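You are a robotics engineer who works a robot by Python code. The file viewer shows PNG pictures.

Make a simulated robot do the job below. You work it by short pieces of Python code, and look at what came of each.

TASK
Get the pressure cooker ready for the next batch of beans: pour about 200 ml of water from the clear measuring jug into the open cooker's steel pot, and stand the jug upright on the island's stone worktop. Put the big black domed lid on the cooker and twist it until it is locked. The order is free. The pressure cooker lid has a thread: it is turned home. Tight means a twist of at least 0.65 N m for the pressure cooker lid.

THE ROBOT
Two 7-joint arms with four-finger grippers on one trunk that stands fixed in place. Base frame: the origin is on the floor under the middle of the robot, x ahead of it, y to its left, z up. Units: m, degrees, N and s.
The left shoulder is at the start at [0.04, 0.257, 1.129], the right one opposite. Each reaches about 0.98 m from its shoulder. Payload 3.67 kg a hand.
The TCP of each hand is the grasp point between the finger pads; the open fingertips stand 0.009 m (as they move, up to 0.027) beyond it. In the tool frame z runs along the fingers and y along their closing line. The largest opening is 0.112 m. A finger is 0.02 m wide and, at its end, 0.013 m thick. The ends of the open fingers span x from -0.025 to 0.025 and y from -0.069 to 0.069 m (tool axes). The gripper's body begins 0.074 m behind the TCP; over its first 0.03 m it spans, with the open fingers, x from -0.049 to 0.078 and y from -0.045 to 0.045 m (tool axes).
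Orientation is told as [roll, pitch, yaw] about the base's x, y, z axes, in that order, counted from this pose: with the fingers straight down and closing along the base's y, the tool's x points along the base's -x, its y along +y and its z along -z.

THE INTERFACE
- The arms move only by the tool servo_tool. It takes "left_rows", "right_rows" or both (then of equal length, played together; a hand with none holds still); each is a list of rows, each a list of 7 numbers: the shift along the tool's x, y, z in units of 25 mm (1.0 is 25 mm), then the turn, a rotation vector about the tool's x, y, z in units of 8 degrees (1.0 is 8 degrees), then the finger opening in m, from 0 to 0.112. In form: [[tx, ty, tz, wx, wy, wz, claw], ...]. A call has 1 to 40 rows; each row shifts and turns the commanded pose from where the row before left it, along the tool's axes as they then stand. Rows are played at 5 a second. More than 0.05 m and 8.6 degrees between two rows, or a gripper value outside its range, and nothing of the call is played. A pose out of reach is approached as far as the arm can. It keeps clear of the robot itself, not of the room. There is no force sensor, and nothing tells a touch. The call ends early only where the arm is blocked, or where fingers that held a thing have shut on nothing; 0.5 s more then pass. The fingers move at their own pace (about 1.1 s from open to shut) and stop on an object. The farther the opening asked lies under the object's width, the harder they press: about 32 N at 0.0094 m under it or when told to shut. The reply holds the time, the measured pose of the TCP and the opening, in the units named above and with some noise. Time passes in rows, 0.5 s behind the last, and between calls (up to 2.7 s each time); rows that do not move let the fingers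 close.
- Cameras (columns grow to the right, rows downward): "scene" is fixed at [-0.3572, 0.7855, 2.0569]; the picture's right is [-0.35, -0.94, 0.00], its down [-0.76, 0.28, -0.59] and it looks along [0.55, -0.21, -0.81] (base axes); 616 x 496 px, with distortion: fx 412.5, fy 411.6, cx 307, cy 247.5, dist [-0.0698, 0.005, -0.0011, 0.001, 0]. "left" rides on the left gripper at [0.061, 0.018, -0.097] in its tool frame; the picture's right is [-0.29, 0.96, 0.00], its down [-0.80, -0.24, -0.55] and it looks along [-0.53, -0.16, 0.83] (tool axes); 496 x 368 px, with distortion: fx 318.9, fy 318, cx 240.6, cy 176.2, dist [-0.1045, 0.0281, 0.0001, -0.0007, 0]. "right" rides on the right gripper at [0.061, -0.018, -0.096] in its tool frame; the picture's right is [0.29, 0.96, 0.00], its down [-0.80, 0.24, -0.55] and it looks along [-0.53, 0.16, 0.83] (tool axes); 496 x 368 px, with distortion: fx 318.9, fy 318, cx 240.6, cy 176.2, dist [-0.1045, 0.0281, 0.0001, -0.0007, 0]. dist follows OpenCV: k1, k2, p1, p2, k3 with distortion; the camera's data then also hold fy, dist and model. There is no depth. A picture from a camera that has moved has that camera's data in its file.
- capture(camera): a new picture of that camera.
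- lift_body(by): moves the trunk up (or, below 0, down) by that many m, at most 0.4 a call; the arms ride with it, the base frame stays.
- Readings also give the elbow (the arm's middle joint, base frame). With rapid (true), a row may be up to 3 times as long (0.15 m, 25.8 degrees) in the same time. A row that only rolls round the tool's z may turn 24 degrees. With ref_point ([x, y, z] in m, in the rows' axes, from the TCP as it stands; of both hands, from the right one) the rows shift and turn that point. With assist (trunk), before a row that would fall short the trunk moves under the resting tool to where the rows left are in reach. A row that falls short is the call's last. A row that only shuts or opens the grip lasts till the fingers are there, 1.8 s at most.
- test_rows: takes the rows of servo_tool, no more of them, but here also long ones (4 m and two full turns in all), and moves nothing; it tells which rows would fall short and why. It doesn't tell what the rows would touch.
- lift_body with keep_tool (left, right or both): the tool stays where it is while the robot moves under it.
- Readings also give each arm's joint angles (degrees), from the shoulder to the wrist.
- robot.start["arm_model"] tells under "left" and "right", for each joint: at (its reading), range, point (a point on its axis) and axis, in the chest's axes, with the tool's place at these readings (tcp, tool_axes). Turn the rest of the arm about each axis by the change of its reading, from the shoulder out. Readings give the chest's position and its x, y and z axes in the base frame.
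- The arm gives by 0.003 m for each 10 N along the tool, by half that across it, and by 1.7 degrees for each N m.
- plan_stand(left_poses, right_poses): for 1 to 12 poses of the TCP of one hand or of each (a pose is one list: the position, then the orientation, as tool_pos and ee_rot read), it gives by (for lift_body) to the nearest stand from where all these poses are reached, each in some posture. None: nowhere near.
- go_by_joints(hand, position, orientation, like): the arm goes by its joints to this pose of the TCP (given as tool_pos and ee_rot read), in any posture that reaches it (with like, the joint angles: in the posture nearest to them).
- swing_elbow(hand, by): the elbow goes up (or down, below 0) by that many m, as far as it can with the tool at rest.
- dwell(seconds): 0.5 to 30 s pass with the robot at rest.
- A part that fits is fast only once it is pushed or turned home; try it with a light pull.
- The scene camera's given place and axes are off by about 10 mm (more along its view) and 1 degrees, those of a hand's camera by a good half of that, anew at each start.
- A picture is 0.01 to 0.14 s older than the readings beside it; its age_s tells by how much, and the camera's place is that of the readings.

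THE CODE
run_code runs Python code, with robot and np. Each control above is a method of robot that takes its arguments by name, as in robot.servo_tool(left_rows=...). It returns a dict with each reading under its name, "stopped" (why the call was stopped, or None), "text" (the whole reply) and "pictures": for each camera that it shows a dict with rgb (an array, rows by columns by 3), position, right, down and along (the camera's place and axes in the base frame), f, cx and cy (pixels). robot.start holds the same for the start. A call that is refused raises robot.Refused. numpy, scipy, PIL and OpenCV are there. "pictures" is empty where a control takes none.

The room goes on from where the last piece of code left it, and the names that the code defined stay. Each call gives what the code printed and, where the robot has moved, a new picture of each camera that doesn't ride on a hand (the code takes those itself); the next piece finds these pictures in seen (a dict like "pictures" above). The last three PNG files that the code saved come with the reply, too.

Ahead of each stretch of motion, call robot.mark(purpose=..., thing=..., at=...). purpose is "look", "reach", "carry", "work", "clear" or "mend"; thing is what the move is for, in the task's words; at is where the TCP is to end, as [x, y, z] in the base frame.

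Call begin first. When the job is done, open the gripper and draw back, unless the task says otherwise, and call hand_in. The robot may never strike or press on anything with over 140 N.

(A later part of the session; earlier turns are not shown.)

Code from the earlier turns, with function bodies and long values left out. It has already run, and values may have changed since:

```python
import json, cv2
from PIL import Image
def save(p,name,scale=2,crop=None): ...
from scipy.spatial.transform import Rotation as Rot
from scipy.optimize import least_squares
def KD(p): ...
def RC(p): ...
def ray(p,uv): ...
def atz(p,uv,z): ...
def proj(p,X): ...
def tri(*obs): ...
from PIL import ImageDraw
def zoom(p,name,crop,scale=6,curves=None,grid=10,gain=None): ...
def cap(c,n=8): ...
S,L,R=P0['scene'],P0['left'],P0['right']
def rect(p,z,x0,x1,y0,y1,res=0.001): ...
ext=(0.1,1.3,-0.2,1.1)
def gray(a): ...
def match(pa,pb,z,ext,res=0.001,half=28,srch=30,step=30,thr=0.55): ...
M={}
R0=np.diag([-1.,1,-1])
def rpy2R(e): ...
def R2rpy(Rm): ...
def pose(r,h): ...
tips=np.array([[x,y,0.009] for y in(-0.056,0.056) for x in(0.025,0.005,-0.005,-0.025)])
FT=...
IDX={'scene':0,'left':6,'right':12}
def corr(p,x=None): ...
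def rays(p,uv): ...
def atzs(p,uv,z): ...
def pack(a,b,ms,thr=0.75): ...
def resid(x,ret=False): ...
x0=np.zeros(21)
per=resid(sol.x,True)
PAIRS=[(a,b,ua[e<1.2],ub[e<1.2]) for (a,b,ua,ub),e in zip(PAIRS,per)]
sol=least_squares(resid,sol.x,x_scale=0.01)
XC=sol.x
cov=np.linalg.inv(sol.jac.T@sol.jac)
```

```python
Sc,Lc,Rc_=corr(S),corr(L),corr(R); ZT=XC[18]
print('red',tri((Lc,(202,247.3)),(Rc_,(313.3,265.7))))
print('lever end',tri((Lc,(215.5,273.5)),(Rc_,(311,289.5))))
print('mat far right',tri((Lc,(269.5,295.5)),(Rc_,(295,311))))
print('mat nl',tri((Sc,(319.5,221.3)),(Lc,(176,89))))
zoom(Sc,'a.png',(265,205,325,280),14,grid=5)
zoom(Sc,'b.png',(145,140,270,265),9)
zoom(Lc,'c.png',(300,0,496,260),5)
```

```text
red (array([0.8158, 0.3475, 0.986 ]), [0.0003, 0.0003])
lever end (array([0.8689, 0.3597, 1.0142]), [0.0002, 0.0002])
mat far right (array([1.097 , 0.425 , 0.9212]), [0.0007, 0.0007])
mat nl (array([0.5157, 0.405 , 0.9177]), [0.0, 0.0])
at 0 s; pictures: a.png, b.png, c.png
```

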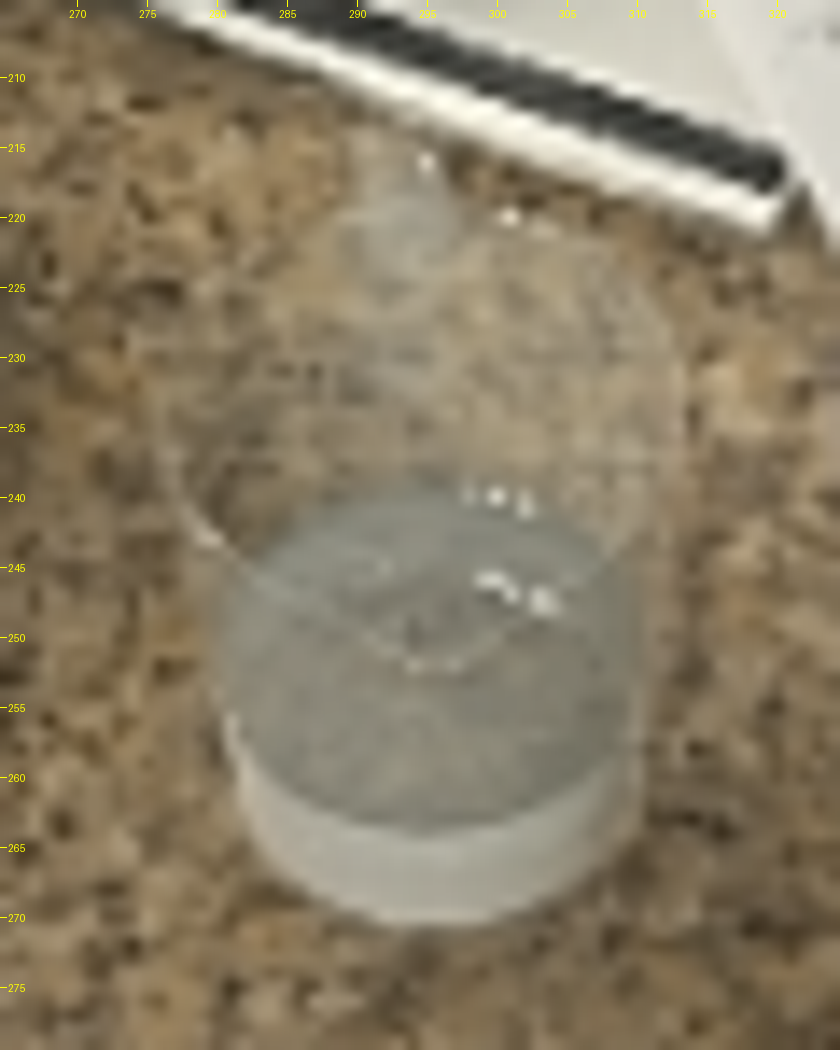

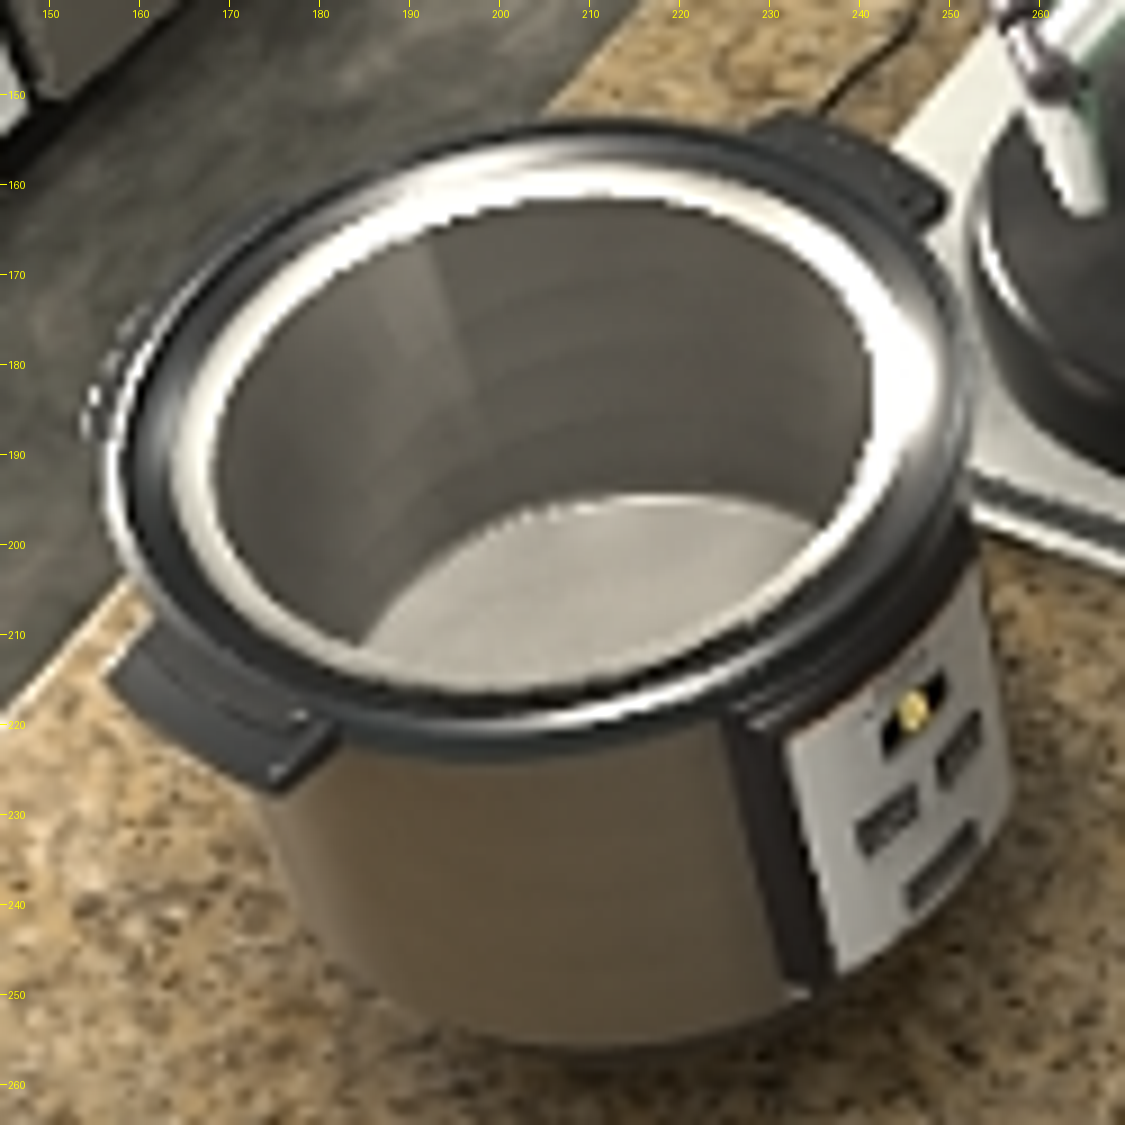

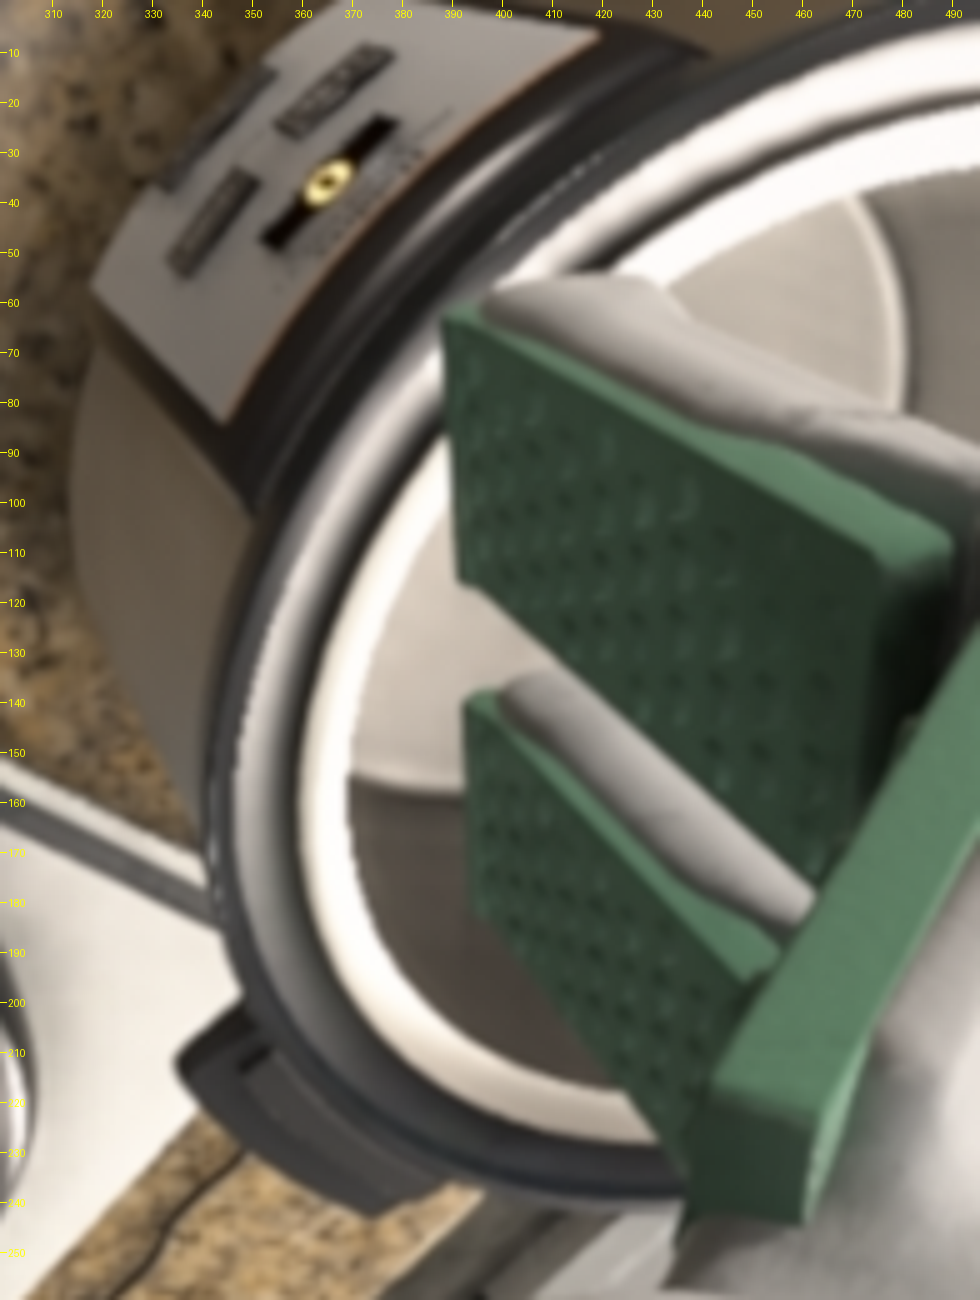

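```python
def circ(cx,cy,z,r,n=120):
    a=np.linspace(0,2*np.pi,n,endpoint=False);return np.c_[cx+r*np.cos(a),cy+r*np.sin(a),np.full(n,z)]
def fitc(obs,x0,z=None):
    def f(x):
        zz=x[2] if z is None else z
        return np.concatenate([np.linalg.norm(atzs(p,uv,zz)[:,:2]-x[:2],axis=1)-x[3] for p,uv in obs]+[[0 if z is None else x[2]-z]])
    s=least_squares(f,x0);return s.x,round(float(np.sqrt(np.mean(s.fun**2))),4)
potS=[(168.3,191),(172,180),(180,171.3),(192,164.5),(210,161.3),(225,163.7),(236,171),(241.5,183),(239,193),(231,202),(215,211)][:9]+[(171,200),(178,208)]
potL=[(369.2,160),(370,140),(374.5,120),(384,100),(371.5,180),(380,198),(395,211),(410,216.5),(422,218),(440,52),(460,42),(480,35.5),(494,33)]
print('pot inner',fitc([(Sc,potS),(Lc,potL)],[.65,.75,1.1,.1]))
outS=[(155.5,191),(160,175.5),(170,165.5),(185,157),(210,152.3),(225,154),(250,172),(252.5,185),(160,206)]
outL=[(339.8,160),(341,135),(345,188),(349,200),(395,236),(420,239.3),(435,239.3)]
print('outer',fitc([(Sc,outS),(Lc,outL)],[.65,.75,1.1,.1]))
print('knob',tri((Sc,(246,218.3)),(Lc,(365,36))))
# jug
wS=[(280,251),(283,244),(289,239.7),(295,238.6),(305,242),(310,251),(307,259),(301,263),(295,264),(287,262),(282,257)]
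wL=[(195.5,0),(199,9),(205,16.5),(215,22.7),(229,25.2),(245,22),(256,13.7),(264,1)]
wR=[(460,138),(462,127),(468,117.5),(476,111.5),(485,107.5),(494,105.5),(465,148),(475,152.7),(485,151),(494,147)]
print('water',fitc([(Sc,wS),(Lc,wL),(Rc_,wR)],[.4,.55,.95,.05]))
rS=[(275.5,233),(276.5,238.5),(279.3,243),(284,246.3),(305.5,246),(311,241),(313.3,233),(311.3,227),(301,220)]
rL=[(175.3,0),(179,12),(186,23),(197,33.5),(210,40.3),(220,42.5),(245,39.5),(260,31),(272,18),(278.5,2)]
rR=[(486,165),(487.5,157.5),(493,148),(486.5,172),(490,178)]
print('rim',fitc([(Sc,rS),(Lc,rL),(Rc_,rR)],[.4,.55,1.05,.05]))
bS=[(282,262),(285,266.5),(290,269.7),(296,270.8),(302,269.3),(307,266),(310,262)]
bR=[(449.3,127),(451,118),(455,111.5),(461,105),(470,99.5),(478,97.7),(451,134)]
print('base',fitc([(Sc,bS),(Rc_,bR)],[.4,.55,.91,.05]),fitc([(Sc,bS),(Rc_,bR)],[.4,.55,.91,.05],z=.912))
```

```text
pot inner (array([0.6104, 0.7613, 1.1335, 0.1166]), 0.0016)
outer (array([0.604 , 0.7641, 1.1466, 0.1528]), 0.0022)
knob (array([0.477 , 0.6699, 1.0866]), [0.0002, 0.0002])
water (array([0.3929, 0.5401, 0.9584, 0.051 ]), 0.0011)
rim (array([0.3925, 0.5403, 1.0539, 0.0591]), 0.0006)
base (array([0.3913, 0.5389, 0.915 , 0.0484]), 0.0006) (array([0.3916, 0.5394, 0.912 , 0.0471]), 0.0008)
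at 0 s; pictures: none, as the robot has not moved
```

```python
JC=np.array([0.3925,0.5402,ZT])
for uv in[(229.6,42),(230.5,60),(231,73),(220.5,45),(238.8,45)]:
    for z in(1.04,1.01):
        X=atz(Lc,uv,z)-JC;print(uv,z,X,np.degrees(np.arctan2(X[1],X[0])).round(1),np.hypot(*X[:2]).round(4))
X=atz(Sc,(295.3,252.3),1.054)-JC;print('spout',X,np.degrees(np.arctan2(X[1],X[0])),np.hypot(*X[:2]))
def rectp(p,O,ex,ey,u0,u1,v0,v1,res=0.0002,name=None,gain=None):
    us=np.arange(u0,u1,res);vs=np.arange(v1,v0,-res)
    U,V=np.meshgrid(us,vs)
    X=O+U.reshape(-1,1)*ex+V.reshape(-1,1)*ey
    uv=proj(p,X).reshape(U.shape+(2,)).astype(np.float32)
    a=cv2.remap(p['rgb'],uv[...,0],uv[...,1],cv2.INTER_CUBIC)
    if gain: a=(255*(a/255.)**gain).astype(np.uint8)
    im=Image.fromarray(a);d=ImageDraw.Draw(im)
    for u in np.arange(np.ceil(u0*100),u1*100):
        d.text(((u/100-u0)/res-4,2),str(int(u)),fill=(255,255,0))
        for v in np.arange(np.ceil(v0*100),v1*100):
            x,y=(u/100-u0)/res,(v1-v/100)/res;d.ellipse([x-1,y-1,x+1,y+1],fill=(0,255,255))
    for v in np.arange(np.ceil(v0*100),v1*100): d.text((2,(v1-v/100)/res-5),str(int(v)),fill=(255,255,0))
    if name: im.save(name)
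    return im
dirv=lambda a:np.array([np.cos(np.radians(a)),np.sin(np.radians(a)),0]); EZ=np.array([0,0,1.])
rectp(Rc_,JC,dirv(-16),EZ,-0.06,0.14,-0.02,0.17,name='a.png')
# lid
lbL=[(176,180),(190,167),(210,157.5),(235,154.3),(260,157.5),(280,166),(296,182)]
lbR=[(281,245),(288,230),(300,219.5),(315,211.5),(335,206.3),(350,205)]
lbS=[(256,180),(263,188),(275,194),(290,196),(305,193.5)]
print('lid bottom',fitc([(Sc,lbS),(Lc,lbL),(Rc_,lbR)],[.8,.4,.92,.13]))
for uv,uv2 in[((201,219.5),(332,247))]: print(tri((Lc,uv),(Rc_,uv2)))
print(tri((Lc,(267,246)),(Sc,(272.5,152))))
zoom(Lc,'b.png',(180,195,290,285),10,gain=.6,grid=5)
zoom(Rc_,'c.png',(275,225,365,305),10,gain=.6,grid=5)
```

```text
(229.6, 42) 1.04 [ 0.0579 -0.0159  0.1303] -15.3 0.0601
(229.6, 42) 1.01 [ 0.0626 -0.0182  0.1003] -16.2 0.0652
(230.5, 60) 1.04 [ 0.0788 -0.0214  0.1303] -15.2 0.0817
(230.5, 60) 1.01 [ 0.085  -0.0241  0.1003] -15.8 0.0884
(231, 73) 1.04 [ 0.0945 -0.0257  0.1303] -15.2 0.0979
(231, 73) 1.01 [ 0.1019 -0.0287  0.1003] -15.7 0.1058
(220.5, 45) 1.04 [ 0.0581 -0.0275  0.1303] -25.4 0.0643
(220.5, 45) 1.01 [ 0.0628 -0.0307  0.1003] -26.1 0.0699
(238.8, 45) 1.04 [ 0.0645 -0.0063  0.1303] -5.5 0.0648
(238.8, 45) 1.01 [ 0.0697 -0.0079  0.1003] -6.4 0.0701
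spout [-0.0692  0.0222  0.1443] 162.2369767426842 0.07267113727252013
lid bottom (array([0.8023, 0.4191, 0.9264, 0.1477]), 0.0017)
(array([0.7519, 0.3686, 0.9777]), [0.0003, 0.0003])
(array([0.8111, 0.482 , 1.0262]), [0.0009, 0.0009])
at 0 s; pictures: a.png, b.png, c.png
```

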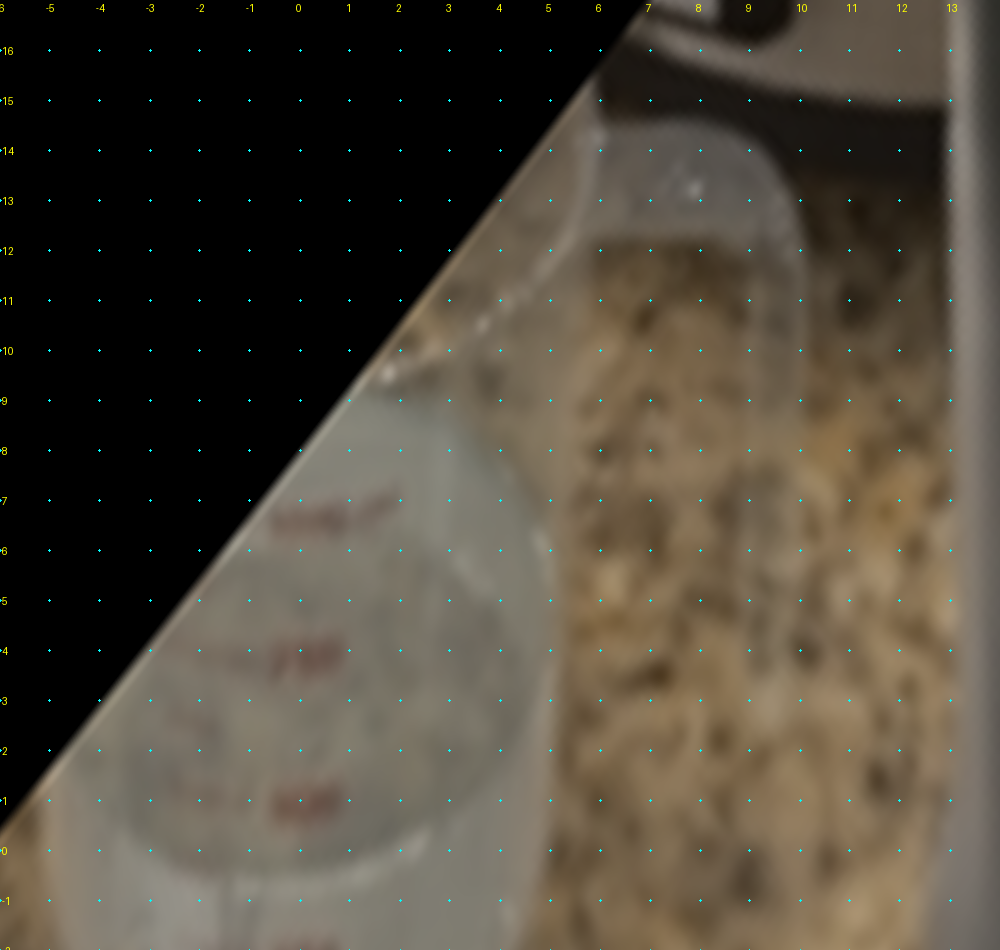

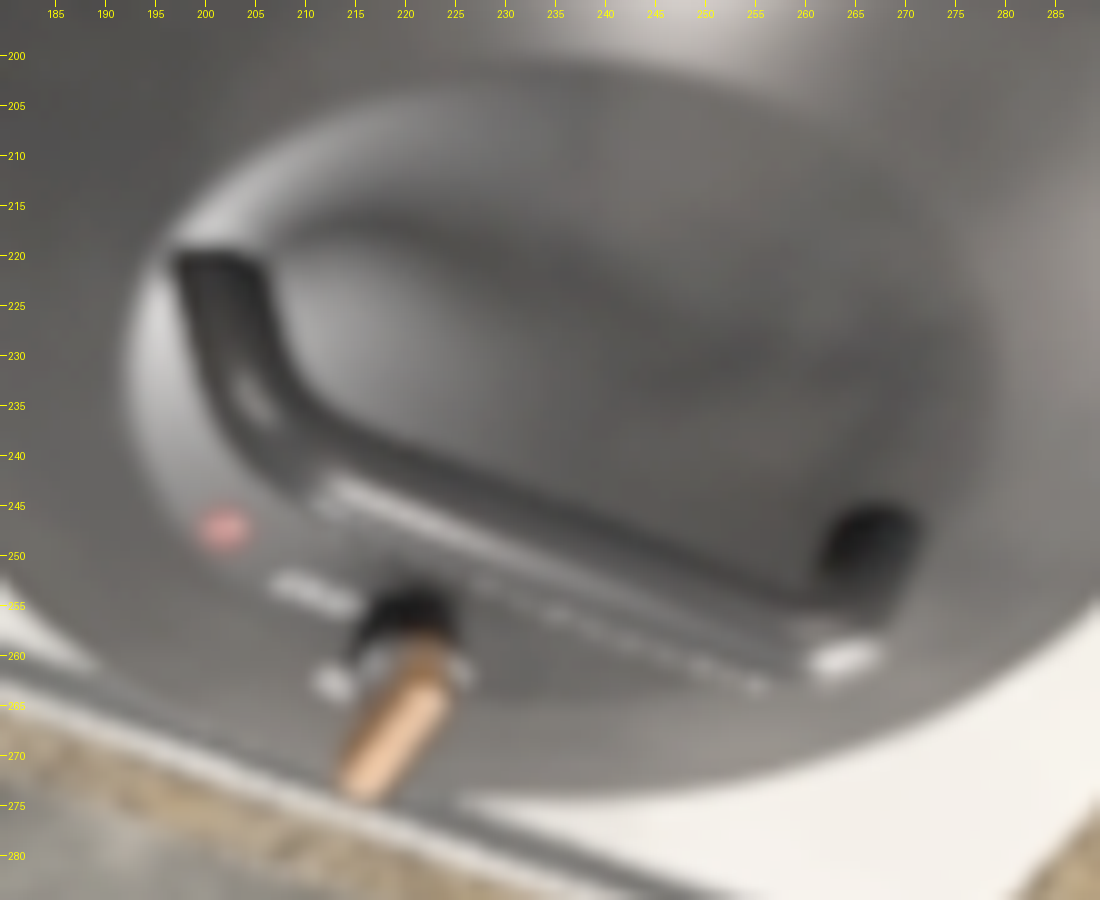

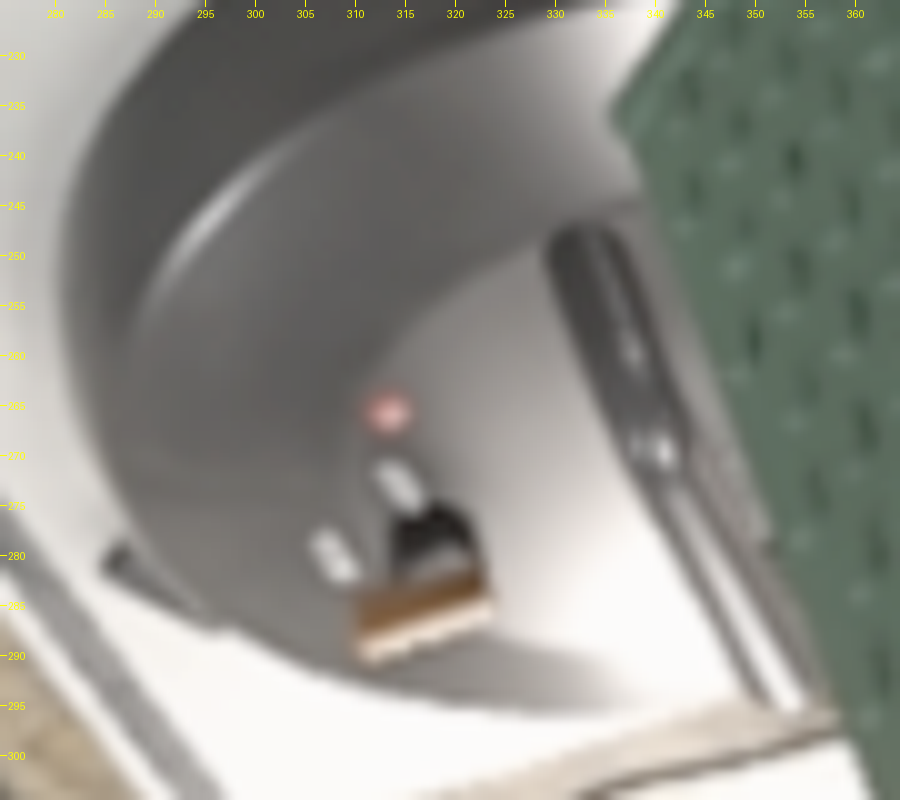

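```python
AM=robot.start['arm_model']['left']
Q0=np.array(AM['at']);QR=np.array(AM['range']);PT=np.array(AM['point']);AX=np.array(AM['axis']);AX/=np.linalg.norm(AX,axis=1)[:,None]
CH0=np.array(robot.start['chest position']);CHA=np.array(robot.start['chest axes']).T
def fk(q,lift=0):
    Rm=np.eye(3);t=np.zeros(3);pts=[]
    Rs=Rot.from_rotvec(AX*np.radians(np.array(q)-Q0)[:,None]).as_matrix()
    for i in range(7):
        pts.append(Rm@PT[i]+t)
        t=t+Rm@(PT[i]-Rs[i]@PT[i]);Rm=Rm@Rs[i]
    c=CH0+[0,0,lift]
    return c+CHA@(Rm@np.array(AM['tcp'])+t),CHA@Rm@np.array(AM['tool_axes']).T,c+np.array(pts)@CHA.T
def ik(p,Rm,q0,lift=0,m=4,w=2e-5):
    def f(q):
        a,b,_=fk(q,lift)
        return np.r_[a-p,0.2*Rot.from_matrix(b@Rm.T).as_rotvec(),w*(q-q0)]
    q0=np.array(q0,float)
    s=least_squares(f,np.clip(q0,QR[:,0]+m+.01,QR[:,1]-m-.01),bounds=(QR[:,0]+m,QR[:,1]-m))
    return s.x,float(np.linalg.norm(s.fun[:6]))
print(fk(Q0)[0])
# jug frame: x toward handle, z up, origin base centre
def Rz(a): return Rot.from_euler('z',a,degrees=True).as_matrix()
def Ry(a): return Rot.from_euler('y',a,degrees=True).as_matrix()
def Rx(a): return Rot.from_euler('x',a,degrees=True).as_matrix()
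HY=-15.5
def grip_in_jug(al,r,h): return np.array([r,0,h]),Ry(al)@R0
for al in(30,45):
  g,G=grip_in_jug(al,.098,.126)
  for lift in(0,.13,.26):
    for back in(0.07,0):
        Rm=Rz(HY)@G;p=JC+Rz(HY)@g-back*Rm[:,2]
        q,e=ik(p,Rm,Q0,lift);print(al,lift,back,q.round(0),round(e,4))
print(Rm,R2rpy(Rm))
rectp(Rc_,JC-0.053*dirv(74),dirv(-16),EZ,-0.06,0.06,-0.0,0.15,name='a.png')
```

```text
[0.4451 0.539  1.3528]
30 0 0.07 [ -36.  140.   20.   72.  129. -109.  -13.] 0.0
30 0 0 [ -34.  134.   17.   83.  126. -103.   -9.] 0.0
30 0.13 0.07 [-45. 137.  19.  77. 127. -96.  -9.] 0.0
30 0.13 0 [-46. 133.  16.  85. 123. -90.  -6.] 0.0
30 0.26 0.07 [-59. 138.  20.  75. 127. -84.  -8.] 0.0
30 0.26 0 [-62. 138.  15.  79. 127. -76.  -8.] 0.0
45 0 0.07 [ -41.  143.   20.   71.  128. -111.  -14.] 0.0354
45 0 0 [ -42.  143.   14.   75.  130. -111.  -14.] 0.003
45 0.13 0.07 [ -61.  143.   27.   63.  125. -111.  -12.] 0.001
45 0.13 0 [ -56.  141.   18.   74.  127. -101.  -10.] 0.0
45 0.26 0.07 [-62. 143.  18.  73. 128. -89.  -9.] 0.037
45 0.26 0 [-62. 143.  11.  79. 130. -81.  -9.] 0.0324
[[-0.6814  0.2672 -0.6814]
 [ 0.189   0.9636  0.189 ]
 [ 0.7071  0.     -0.7071]] [  0.   45.  -15.5]
at 0 s; pictures: a.png
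```

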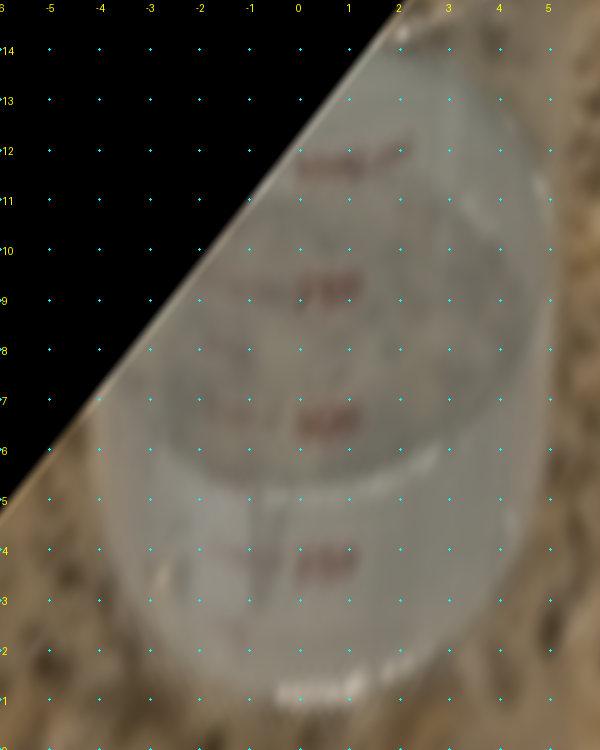

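```python
AL=30; g,G=grip_in_jug(AL,.096,.127)
CK=np.array([0.607,0.763]); LIP=np.array([-0.072,0,0.144])
def pour_pose(lip,hy,th):
    Rj=Rz(hy)@Ry(-th); return np.array(lip)+Rj@(g-LIP),Rj@G
qg,_=ik(JC+Rz(HY)@g,Rz(HY)@G,Q0,0)
for hy in(-15.5,-35,-50):
    q=qg
    for th,z,back in((30,1.28,.13),(45,1.26,.08),(60,1.22,.05),(70,1.2,.05),(82,1.18,.05)):
        lip=np.r_[CK,z]-back*dirv(42)+0.02*dirv(hy)
        p,Rm=pour_pose(lip,hy,th);q,e=ik(p,Rm,q,.26);print(hy,th,p.round(3),q.round(0),round(e,4))
# lid
LC=np.array([.8023,.4191])
for lean in(15,25,35):
    Rm=Rz(45)@Ry(-lean)@R0
    q,e=ik(np.r_[LC,1.03],Rm,qg,.26);print('pick',lean,q.round(0),round(e,4))
    for yaw in(45,80,110,80,45,0,-30):
        q,e=ik(np.r_[CK,1.25],Rz(yaw)@Ry(-lean)@R0,q,.26);print(lean,yaw,q.round(0),round(e,4))
t,Rm=pose(robot.start,'left')
for uv in[(388,62.5),(474,110)]:
    o,d=ray(Lc,uv);o=Rm.T@(o-t);d=Rm.T@d;print(o+d*(0.056-o[1])/d[1])
```

```text
-15.5 30 [0.678 0.63  1.349] [-62. 143.  34.  24. 133. -95. -38.] 0.0082
-15.5 45 [0.693 0.669 1.367] [-62. 143.  15.  16. 160. -87. -46.] 0.0043
-15.5 60 [0.684 0.698 1.357] [-48. 131.  16.  38. 159. -69. -49.] 0.0
-15.5 70 [0.66  0.705 1.352] [-33. 121.  11.  55. 155. -57. -50.] 0.0
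-15.5 82 [0.628 0.713 1.344] [-13. 108.   2.  67. 150. -48. -53.] 0.0
-35 30 [0.653 0.576 1.349] [-49. 138.  30.  47. 131. -90. -45.] 0.0
-35 45 [0.671 0.623 1.367] [-53. 134.  35.  37. 137. -87. -54.] 0.0
-35 60 [0.667 0.661 1.357] [-52. 124.  40.  39. 142. -79. -61.] 0.0
-35 70 [0.646 0.676 1.352] [-48. 114.  42.  48. 143. -74. -63.] 0.0
-35 82 [0.619 0.695 1.344] [-45. 104.  44.  54. 146. -70. -68.] 0.0
-50 30 [0.622 0.543 1.349] [-40. 133.  30.  64. 126. -89. -52.] 0.0
-50 45 [0.644 0.594 1.367] [-46. 129.  36.  49. 134. -88. -63.] 0.0
-50 60 [0.646 0.639 1.357] [-52. 123.  41.  41. 143. -86. -73.] 0.0
-50 70 [0.63  0.658 1.352] [-53. 117.  44.  42. 148. -85. -77.] 0.0
-50 82 [0.609 0.683 1.344] [-56. 111.  48.  40. 157. -86. -84.] 0.0
pick 15 [-62. 143.  23.  77. 110. -32.  71.] 0.1
15 45 [-48. 122.  24.  51. 118. -69.  25.] 0.0
15 80 [-53. 129.  20.  45. 121. -73.  59.] 0.0
15 110 [-62. 140.   1.  31. 146. -79.  79.] 0.0018
15 80 [-51. 136.   2.  45. 139. -68.  55.] 0.0
15 45 [-45. 129.   7.  51. 134. -64.  20.] 0.0
15 0 [-50. 123.  19.  43. 138. -70. -31.] 0.0
15 -30 [-62. 129.  14.  27. 160. -80. -71.] 0.001
pick 25 [-62. 143.  24.  80.  93. -30.  85.] 0.0938
25 45 [-38. 115.  21.  65. 102. -60.  35.] 0.0
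25 80 [-47. 126.  19.  57. 105. -68.  71.] 0.0
25 110 [-62. 135.  22.  37. 115. -81.  90.] 0.0
25 80 [-47. 126.  20.  57. 104. -68.  71.] 0.0
25 45 [-39. 115.  22.  65. 101. -61.  36.] 0.0
25 0 [-47. 109.  35.  55. 119. -64. -25.] 0.0
25 -30 [-62. 118.  39.  33. 142. -77. -68.] 0.0001
pick 35 [-62. 143.  24.  83.  76. -31. 100.] 0.0918
35 45 [-29. 111.  14.  75.  87. -53.  47.] 0.0
35 80 [-43. 126.  16.  66.  92. -65.  82.] 0.0
35 110 [-61. 136.  21.  43. 104. -80.  97.] 0.0
35 80 [-43. 125.  17.  66.  91. -65.  82.] 0.0
35 45 [-29. 110.  16.  75.  86. -54.  47.] 0.0
35 0 [-37. 102.  30.  64. 115. -55. -24.] 0.0
35 -30 [-62. 112.  45.  38. 144. -73. -71.] 0.0
[0.0252 0.056  0.0078]
[ 0.0265  0.056  -0.0378]
at 0 s; pictures: none, as the robot has not moved
```

```python
rng=np.random.default_rng(0)
def allik(p,Rm,lift,n=14,m=4):
    out=[]
    for _ in range(n):
        q0=rng.uniform(QR[:,0],QR[:,1]);q0[3]=50
        q,e=ik(p,Rm,q0,lift,m=m,w=1e-6)
        if e<5e-4: out.append(q.round(0))
    return sorted(out,key=lambda q:(q[1]>90,q[5]>0,q[2]))
for lift in(0,.26):
    print('lid pick',lift)
    for q in allik(np.r_[LC,1.03],Rz(45)@Ry(-25)@R0,lift,20):print(q)
for yaw in(110,45,-25):
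    print('twist',yaw)
    for q in allik(np.r_[CK,1.25],Rz(yaw)@Ry(-25)@R0,.26,20):print(q)
```

```text
lid pick 0
[ 119.   25. -143.   49.  114.  -67.   59.]
[ 108.   32. -112.   49.   88.  -78.   61.]
[ 78.  26. -40.  49.  29. -98.  49.]
[  72.   10.   -4.   49.   -8. -101.   34.]
[ 98. -19.  89.  49. -99. -73.  14.]
[ 114.   30. -126.   49.  -81.   73. -119.]
[ 101.   34.  -96.   49. -105.   84. -120.]
[  89.   33.  -69.   49. -126.   92. -123.]
[  76.   22.  -30.   49. -160.  100. -134.]
[  74.   -3.   24.   49.  141.   96. -157.]
[  81.  -12.   47.   49.  118.   89. -163.]
[ 108.  -17.  113.   50.   58.   65. -162.]
[ 119.   -8.  143.   50.   25.   57. -152.]
lid pick 0.26
[  84.   30. -106.   44.   76.  -61.   68.]
[ 75.  31. -85.  44.  60. -67.  65.]
[ 65.  29. -60.  44.  41. -73.  60.]
[ 58.  23. -37.  44.  22. -77.  53.]
[ 56.  19. -25.  44.  12. -78.  49.]
[ 53.   9.  -0.  44. -10. -78.  40.]
[ 53.   8.   1.  44. -11. -78.  39.]
[ 53.   6.   4.  44. -15. -78.  38.]
[ 57.  -5.  33.  44. -42. -73.  28.]
[ 69. -15.  70.  44. -74. -62.  20.]
[  60.   25.  -44.   44. -151.   76. -124.]
[  56.   -2.   25.   44.  146.   75. -150.]
[  96.   -7.  143.   44.   29.   39. -148.]
twist 110
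[ 115.   49. -143.   37.  102.  -84.   91.]
[ 111.   51. -130.   37.   91.  -88.   92.]
[ 101.   54. -104.   37.   73.  -93.   91.]
[ 89.  54. -74.  37.  52. -99.  88.]
[  75.   47.  -32.   37.   19. -105.   80.]
[  72.   39.   -4.   37.   -9. -105.   72.]
[  72.   35.    8.   37.  -22. -104.   68.]
[  92.   15.   81.   37. -106.  -83.   58.]
[ 109.   19.  125.   37. -157.  -72.   68.]
[ 106.   53. -115.   37.  -99.   91.  -88.]
[  89.   16.   73.   37.   84.   86. -123.]
[ 115.   24.  143.   37.   -0.   71. -106.]
[-60. 143.  -1.  37. 137. -75.  86.]
[-60. 143.  -1.  37. 137. -75.  86.]
[-60. 143.  -1.  37. 137. -75.  86.]
twist 45
[ 84.  75. -72.  65.  70. -79.  34.]
[ 48.  53.  -0.  65.  29. -97.  19.]
[ 49.  46.   9.  65.  18. -99.  13.]
[  53.   36.   22.   65.    0. -101.    4.]
[  53.   35.   23.   65.   -2. -101.    3.]
[ 66.  19.  46.  65. -34. -95. -14.]
[ 70.  15.  54.  65. -43. -92. -18.]
[ 117.   75. -117.   65.  -98.   72. -144.]
[ 74.  13.  59.  65. 130.  89. 160.]
[104.   7. 100.  65.  84.  63. 152.]
[-35. 132.  -7.  65. 133. -47.  27.]
[-34. 124.   4.  65. 118. -52.  32.]
twist -25
[ 110.   68. -115.   39.  120.  -78.  -58.]
[ 99.  69. -93.  39. 108. -82. -56.]
[ 95.  69. -85.  39. 104. -83. -56.]
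[  65.   51.    4.   39.   40. -102.  -62.]
[  69.   42.   28.   39.   11. -105.  -70.]
[ 120.   36.  138.   39. -133.  -75.  -86.]
[ 103.   69. -101.   39.  -67.   80.  124.]
[ 87.  68. -70.  39. -84.  85. 125.]
[  66.   50.    8.   39. -145.  102.  117.]
[  68.   45.   21.   39. -160.  105.  113.]
[ 92.  28.  80.  39. 121.  97.  91.]
[122.  38. 143.  39.  40.  73.  95.]
[ -59.  143.  -41.   39. -135.  -75.  -86.]
[ -54.  137.  -25.   39. -156.  -71.  -80.]
[-54. 136. -22.  39.  21.  71. 101.]
[-52. 132. -12.  39.   8.  70. 104.]
at 0 s; pictures: none, as the robot has not moved
```

```python
AL=40; g,G=grip_in_jug(AL,.0975,.127)
Rg=Rz(HY)@G;pg=JC+Rz(HY)@g
def show(n,p,Rm,lift):
    print(n,p.round(3))
    for q in allik(p,Rm,lift,24):
        if q[1]<90 and q[5]<0: print('  ',q,fk(q,lift)[2][3].round(2))
show('high',pg+[0.02,0,.2],Rz(HY)@Ry(10)@R0,0)
show('pre',pg-0.05*Rg[:,2],Rg,0)
show('grasp',pg,Rg,0)
for th,z,back in((45,1.26,.08),(60,1.22,.05),(80,1.18,.05)):
    show(th,*pour_pose(np.r_[CK,z]-back*dirv(42)+0.02*dirv(-35),-35,th),.26)
```

```text
high [0.506 0.514 1.237]
   [ 121.  -16.   88.   72. -127. -111.  -80.] [0.34 0.19 1.31]
   [ 121.  -16.   88.   72. -127. -111.  -80.] [0.34 0.19 1.31]
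pre [0.517 0.506 1.075]
   [  99.  -18.   88.   68. -136. -111.  -77.] [0.38 0.18 1.18]
   [  99.  -18.   88.   68. -136. -111.  -77.] [0.38 0.18 1.18]
   [  99.  -18.   88.   68. -136. -111.  -77.] [0.38 0.18 1.18]
   [  99.  -18.   88.   68. -136. -111.  -77.] [0.38 0.18 1.18]
grasp [0.486 0.514 1.037]
45 [0.672 0.622 1.368]
   [ 112.   42. -106.   24.  102. -101.  -54.] [0.31 0.47 1.49]
   [ 110.   43.  -99.   24.   96. -102.  -54.] [0.3  0.47 1.48]
   [  98.   40.  -47.   24.   51. -111.  -57.] [0.32 0.46 1.45]
   [  97.   39.  -43.   24.   47. -111.  -57.] [0.32 0.46 1.45]
   [  97.   39.  -43.   24.   47. -111.  -57.] [0.32 0.46 1.45]
   [  97.   39.  -43.   24.   47. -111.  -57.] [0.32 0.46 1.45]
   [  98.   22.   45.   24.  -47. -111.  -74.] [0.35 0.41 1.46]
   [  98.   22.   45.   24.  -47. -111.  -74.] [0.35 0.41 1.46]
60 [0.668 0.661 1.358]
   [106.  53. -86.  30.  97. -96. -56.] [0.27 0.52 1.46]
   [  97.   51.  -57.   30.   75. -101.  -56.] [0.28 0.51 1.44]
   [  87.   37.    6.   30.   16. -111.  -66.] [0.32 0.47 1.41]
80 [0.624 0.692 1.344]
   [106.  74. -92.  51. 119. -82. -57.] [0.16 0.59 1.42]
   [ 89.  73. -66.  51. 108. -86. -56.] [0.17 0.58 1.4 ]
   [ 85.  72. -60.  51. 106. -87. -55.] [0.18 0.58 1.39]
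   [ 68.  65. -25.  51.  87. -95. -54.] [0.2  0.57 1.36]
   [  64.   58.   -5.   51.   70. -102.  -56.] [0.22 0.55 1.34]
   [  65.   47.   14.   51.   48. -110.  -61.] [0.27 0.52 1.32]
   [  66.   45.   18.   51.   43. -111.  -62.] [0.27 0.51 1.32]
   [  66.   45.   18.   51.   43. -111.  -62.] [0.27 0.51 1.32]
   [  66.   45.   18.   51.   43. -111.  -62.] [0.27 0.51 1.32]
   [  66.   45.   18.   51.   43. -111.  -62.] [0.27 0.51 1.32]
at 0 s; pictures: none, as the robot has not moved
```

```python
from scipy.spatial.transform import Slerp
from scipy.interpolate import CubicSpline, PchipInterpolator
LAST=robot.start
CMD=[*pose(LAST,'left'),0.112]
def to_rows(poses):
    p,Rm=CMD[0],CMD[1];rows=[]
    for p2,R2,c in poses:
        rows.append([*(Rm.T@(p2-p)/0.025),*(np.degrees(Rot.from_matrix(Rm.T@R2).as_rotvec())/8),float(c)]);p,Rm=p2,R2
    return [[float(v) for v in r] for r in rows]
def ease(n,a=0.3):
    t=(np.arange(n)+.5)/n;v=np.minimum(1,np.minimum(t,1-t)/a);v=np.sin(v*np.pi/2);s=np.cumsum(v);return s/s[-1]
def path(wps,v=0.025,w=5,n=None):
    W=[tuple(CMD)]+[(np.array(a,float),b,c) for a,b,c in wps]
    d=[max(np.linalg.norm(b[0]-a[0])/v,np.degrees(Rot.from_matrix(a[1].T@b[1]).magnitude())/w,1e-3) for a,b in zip(W,W[1:])]
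    T=np.r_[0,np.cumsum(d)]
    n=n or max(3,int(np.ceil(T[-1]*1.28)));ts=np.clip(ease(n)*T[-1],0,T[-1])
    P=PchipInterpolator(T,[a[0] for a in W])(ts);Rs=Slerp(T,Rot.from_matrix([a[1] for a in W]))(ts).as_matrix();C=np.interp(ts,T,[a[2] for a in W])
    return list(zip(P,Rs,C))
def rep(r):
    global LAST;LAST=r
    p,Rm=pose(r,'left')
    print('t',r['clock'],'stopped',r['stopped'],'pos',p,'rot',r['left_ee_rot'],'open',r['left_opening'],'q',r['left_joint angles'],'elbow',r['left_elbow'],'trunk',r['trunk travel left (down, up)'])
    print('  off from command',(p-CMD[0]).round(4),np.degrees(Rot.from_matrix(Rm@CMD[1].T).as_rotvec()).round(2))
def play(poses,**k):
    r=robot.servo_tool(left_rows=to_rows(poses),**k);CMD[:]=poses[-1];rep(r)
    if r['stopped']: print(r['text'])
    return r
def test(poses): 
    t=robot.test_rows(left_rows=to_rows(poses))['text'];print(len(poses),t);return t
def capc(c,n=6):
    p=cap(c,n);p['cam']=c;return p,corr(p)
AL=32; g,G=grip_in_jug(AL,.096,.127)
Rg=Rz(HY)@G;pg=JC+Rz(HY)@g
pre=pg+0.075*EZ+0.025*dirv(HY)
ps=path([(pre,Rg,0.06)])
t=test(ps)
```

```text
13 every row is in reach
at 0 s; pictures: scene
```

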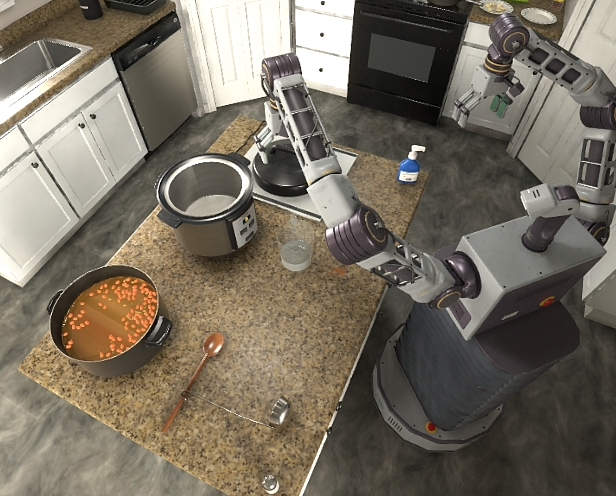

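```python
robot.mark(purpose='reach',thing='clear measuring jug',at=[float(v) for v in pg])
r=play(ps)
L1,L1c=capc('left')
Rj0=Rz(HY)
def jugcurves(O,Rj):
    h=[[x,y,.134] for x in np.linspace(.058,.085,8) for y in(-.011,.011)]+[[.095,y,z] for z in np.linspace(.035,.12,12) for y in(-.011,.011)]
    return [O+c@Rj.T for c in(circ(0,0,.144,.059),circ(0,0,.0487,.051),circ(0,0,.002,.047),np.array(h))]
zoom(L1c,'a.png',(0,0,496,368),3,curves=jugcurves(JC,Rj0),grid=20)
```

```text
t 3.1 stopped None pos [0.508  0.5096 1.112 ] rot [-0.1, 31.9, -15.6] open 0.0606 q [-33.6, 139.2, 19.8, 73.5, 128.2, -112.8, -13.0] elbow [0.2171, 0.4784, 1.34] trunk [-0.249, 0.265]
  off from command [-0.0011  0.0017  0.0003] [-0.11 -0.07 -0.05]
at 3 s; pictures: scene, a.png
```

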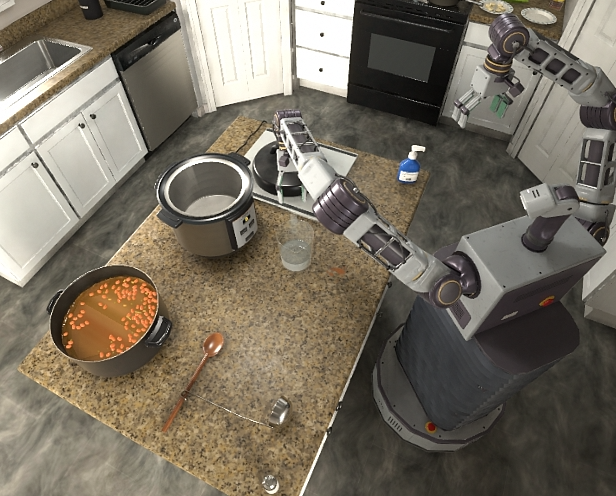

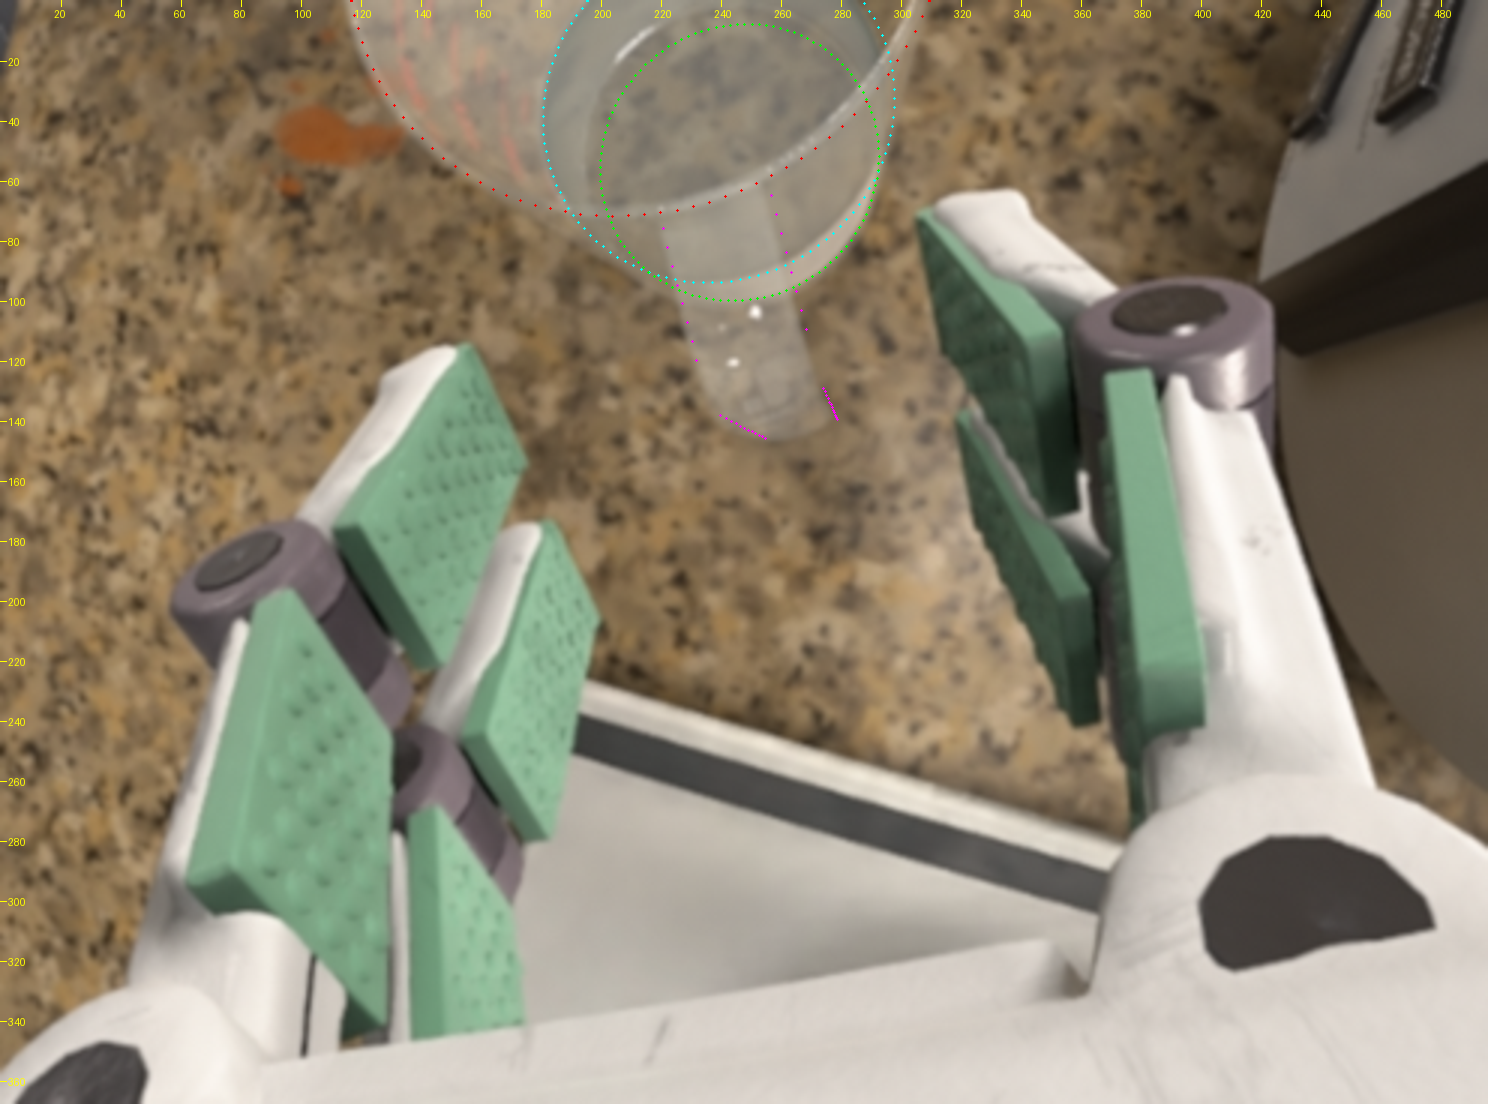

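```python
def addpair(a,b,ext,half=22,step=25):
    ms=match(corr(a),corr(b),XC[18],ext,half=half,srch=8,step=step)
    ms=[m for m in ms if m[2]>.8]
    if not ms: print('none');return
    d=np.array([m[4][:2] for m in ms]);md=np.median(d,0)
    ms=[m for m,e in zip(ms,d) if np.linalg.norm(e-md)<.002]
    print(len(ms),md);PAIRS.append(pack(a,b,ms))
e2=(0.15,0.75,0.15,0.8)
for a in(S,L,R): addpair(a,L1,e2)
def refit():
    global XC,Sc,Lc,Rc_
    sol=least_squares(resid,XC,x_scale=0.01,loss='soft_l1');XC=sol.x
    print([(len(e),float(round(np.median(e),2))) for e in resid(XC,True)])
    for k,i in IDX.items(): print(k,XC[i:i+3],np.degrees(XC[i+3:i+6]))
    print(XC[18:]);Sc,Lc,Rc_=corr(S),corr(L),corr(R)
refit();L1c=corr(L1)
zoom(L1c,'a.png',(110,0,320,155),7)
t,Rm=pose(LAST,'left')
for uv in[(156,114.5),(175,154),(183,173),(199,206),(116,175)]:
    o,d=ray(L1c,uv);o=Rm.T@(o-t);d=Rm.T@d;print(o+d*(-0.0303-o[1])/d[1])
```

```text
15 [-0.0009 -0.0014]
33 [-0.0013 -0.0013]
48 [-0.001  -0.0014]
[(48, 0.22), (78, 0.14), (91, 0.17), (15, 0.41), (33, 0.26), (48, 0.21), (8, 0.72), (8, 0.64)]
scene [ 0.0089 -0.0034 -0.0094] [ 0.0856 -0.064  -0.2665]
left [-0.004  -0.0005 -0.0001] [ 0.7481  0.1178 -0.0446]
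right [ 0.0015 -0.0031 -0.0014] [-0.2121  0.1152  0.3897]
[0.9113 0.0006 0.0012]
[ 0.0282 -0.0303  0.0166]
[ 0.0098 -0.0303  0.0173]
[ 0.0007 -0.0303  0.0163]
[-0.0182 -0.0303  0.0168]
[ 0.0293 -0.0303 -0.0279]
at 3 s; pictures: a.png
```

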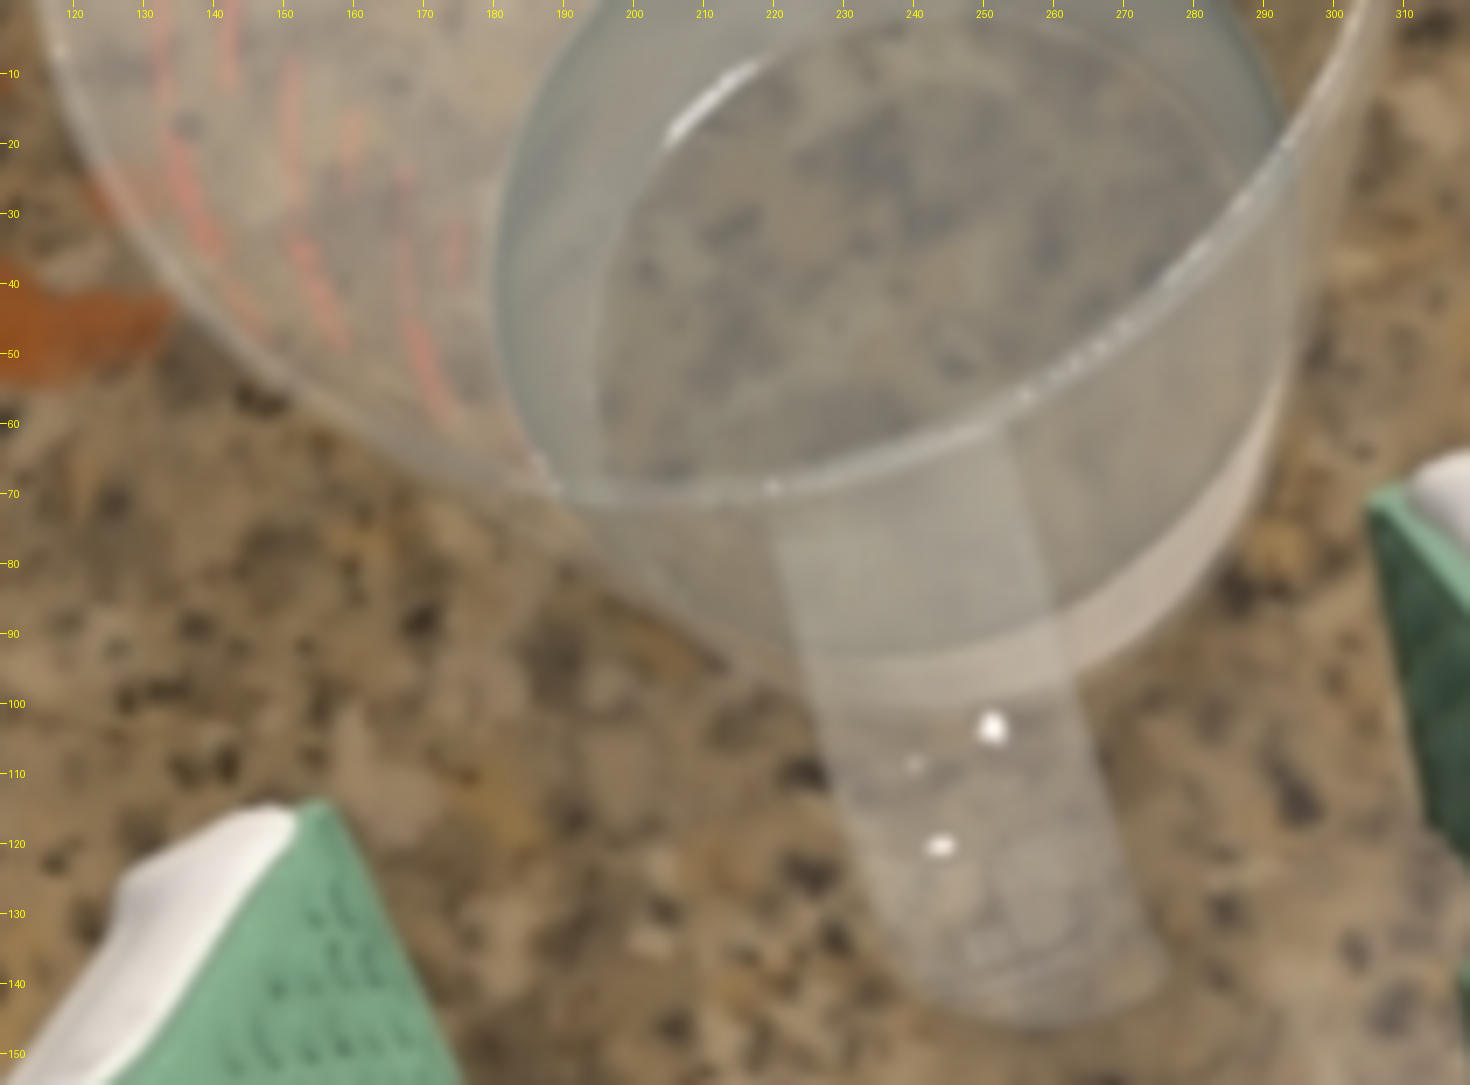

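```python
w1=[(194,1),(186,14),(181.5,27),(180,40),(182,55),(192,74),(205,85),(220,91.7),(235,93.3),(250,91.5),(264,86),(278,74.5),(288,61),(295.5,35),(293,18),(285,1)]
r1=[(116.7,3),(120,13),(126,26),(134,38),(146,51),(160,60.5),(189,69.5),(205,70.3),(220,69),(240,64),(256,56),(270,46),(287,28.5),(297,15),(302.5,3)]
b1=[(195,55),(197,36),(204,22),(218,9),(235,3),(255,3),(270,8.5),(281,19),(290.5,62),(284,79),(272,91.5),(258,98),(242,100.3),(226,98)]
print('water',fitc([(Sc,wS),(Lc,wL),(Rc_,wR),(L1c,w1)],[.4,.55,.95,.05]),fitc([(L1c,w1)],[.4,.55,.95,.05],z=.959))
print('rim',fitc([(Sc,rS),(Lc,rL),(Rc_,rR),(L1c,r1)],[.4,.55,1.05,.05]),fitc([(L1c,r1)],[.4,.55,.95,.05],z=1.055))
print('base',fitc([(Sc,bS),(Rc_,bR),(L1c,b1)],[.4,.55,.91,.05]),fitc([(L1c,b1)],[.4,.55,.95,.05],z=.914))
for uv in[(220,75),(253,61),(226,100),(263.5,97),(230.5,116),(267,110),(258,146)]:
    print(uv,Rz(HY).T@(atz(L1c,uv,ZT+.134)-JC))
print(Rz(HY).T@(atz(L1c,(258,146),ZT+.10)-JC))
```

```text
water (array([0.3912, 0.5389, 0.9594, 0.0506]), 0.0009) (array([0.3911, 0.5389, 0.959 , 0.0503]), 0.0002)
rim (array([0.3909, 0.5393, 1.0546, 0.0586]), 0.0005) (array([0.3923, 0.5385, 1.055 , 0.0572]), 0.0002)
base (array([0.3896, 0.538 , 0.918 , 0.0494]), 0.0009) (array([0.3881, 0.5389, 0.914 , 0.0502]), 0.0007)
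(220, 75) [ 0.0565 -0.0113  0.134 ]
(253, 61) [0.0542 0.0095 0.134 ]
(226, 100) [ 0.0719 -0.0115  0.134 ]
(263.5, 97) [0.0763 0.0101 0.134 ]
(230.5, 116) [ 0.0818 -0.0112  0.134 ]
(267, 110) [0.0841 0.0102 0.134 ]
(258, 146) [0.1029 0.     0.134 ]
[ 0.1002 -0.0028  0.1   ]
at 3 s; pictures: none, as the robot has not moved
```

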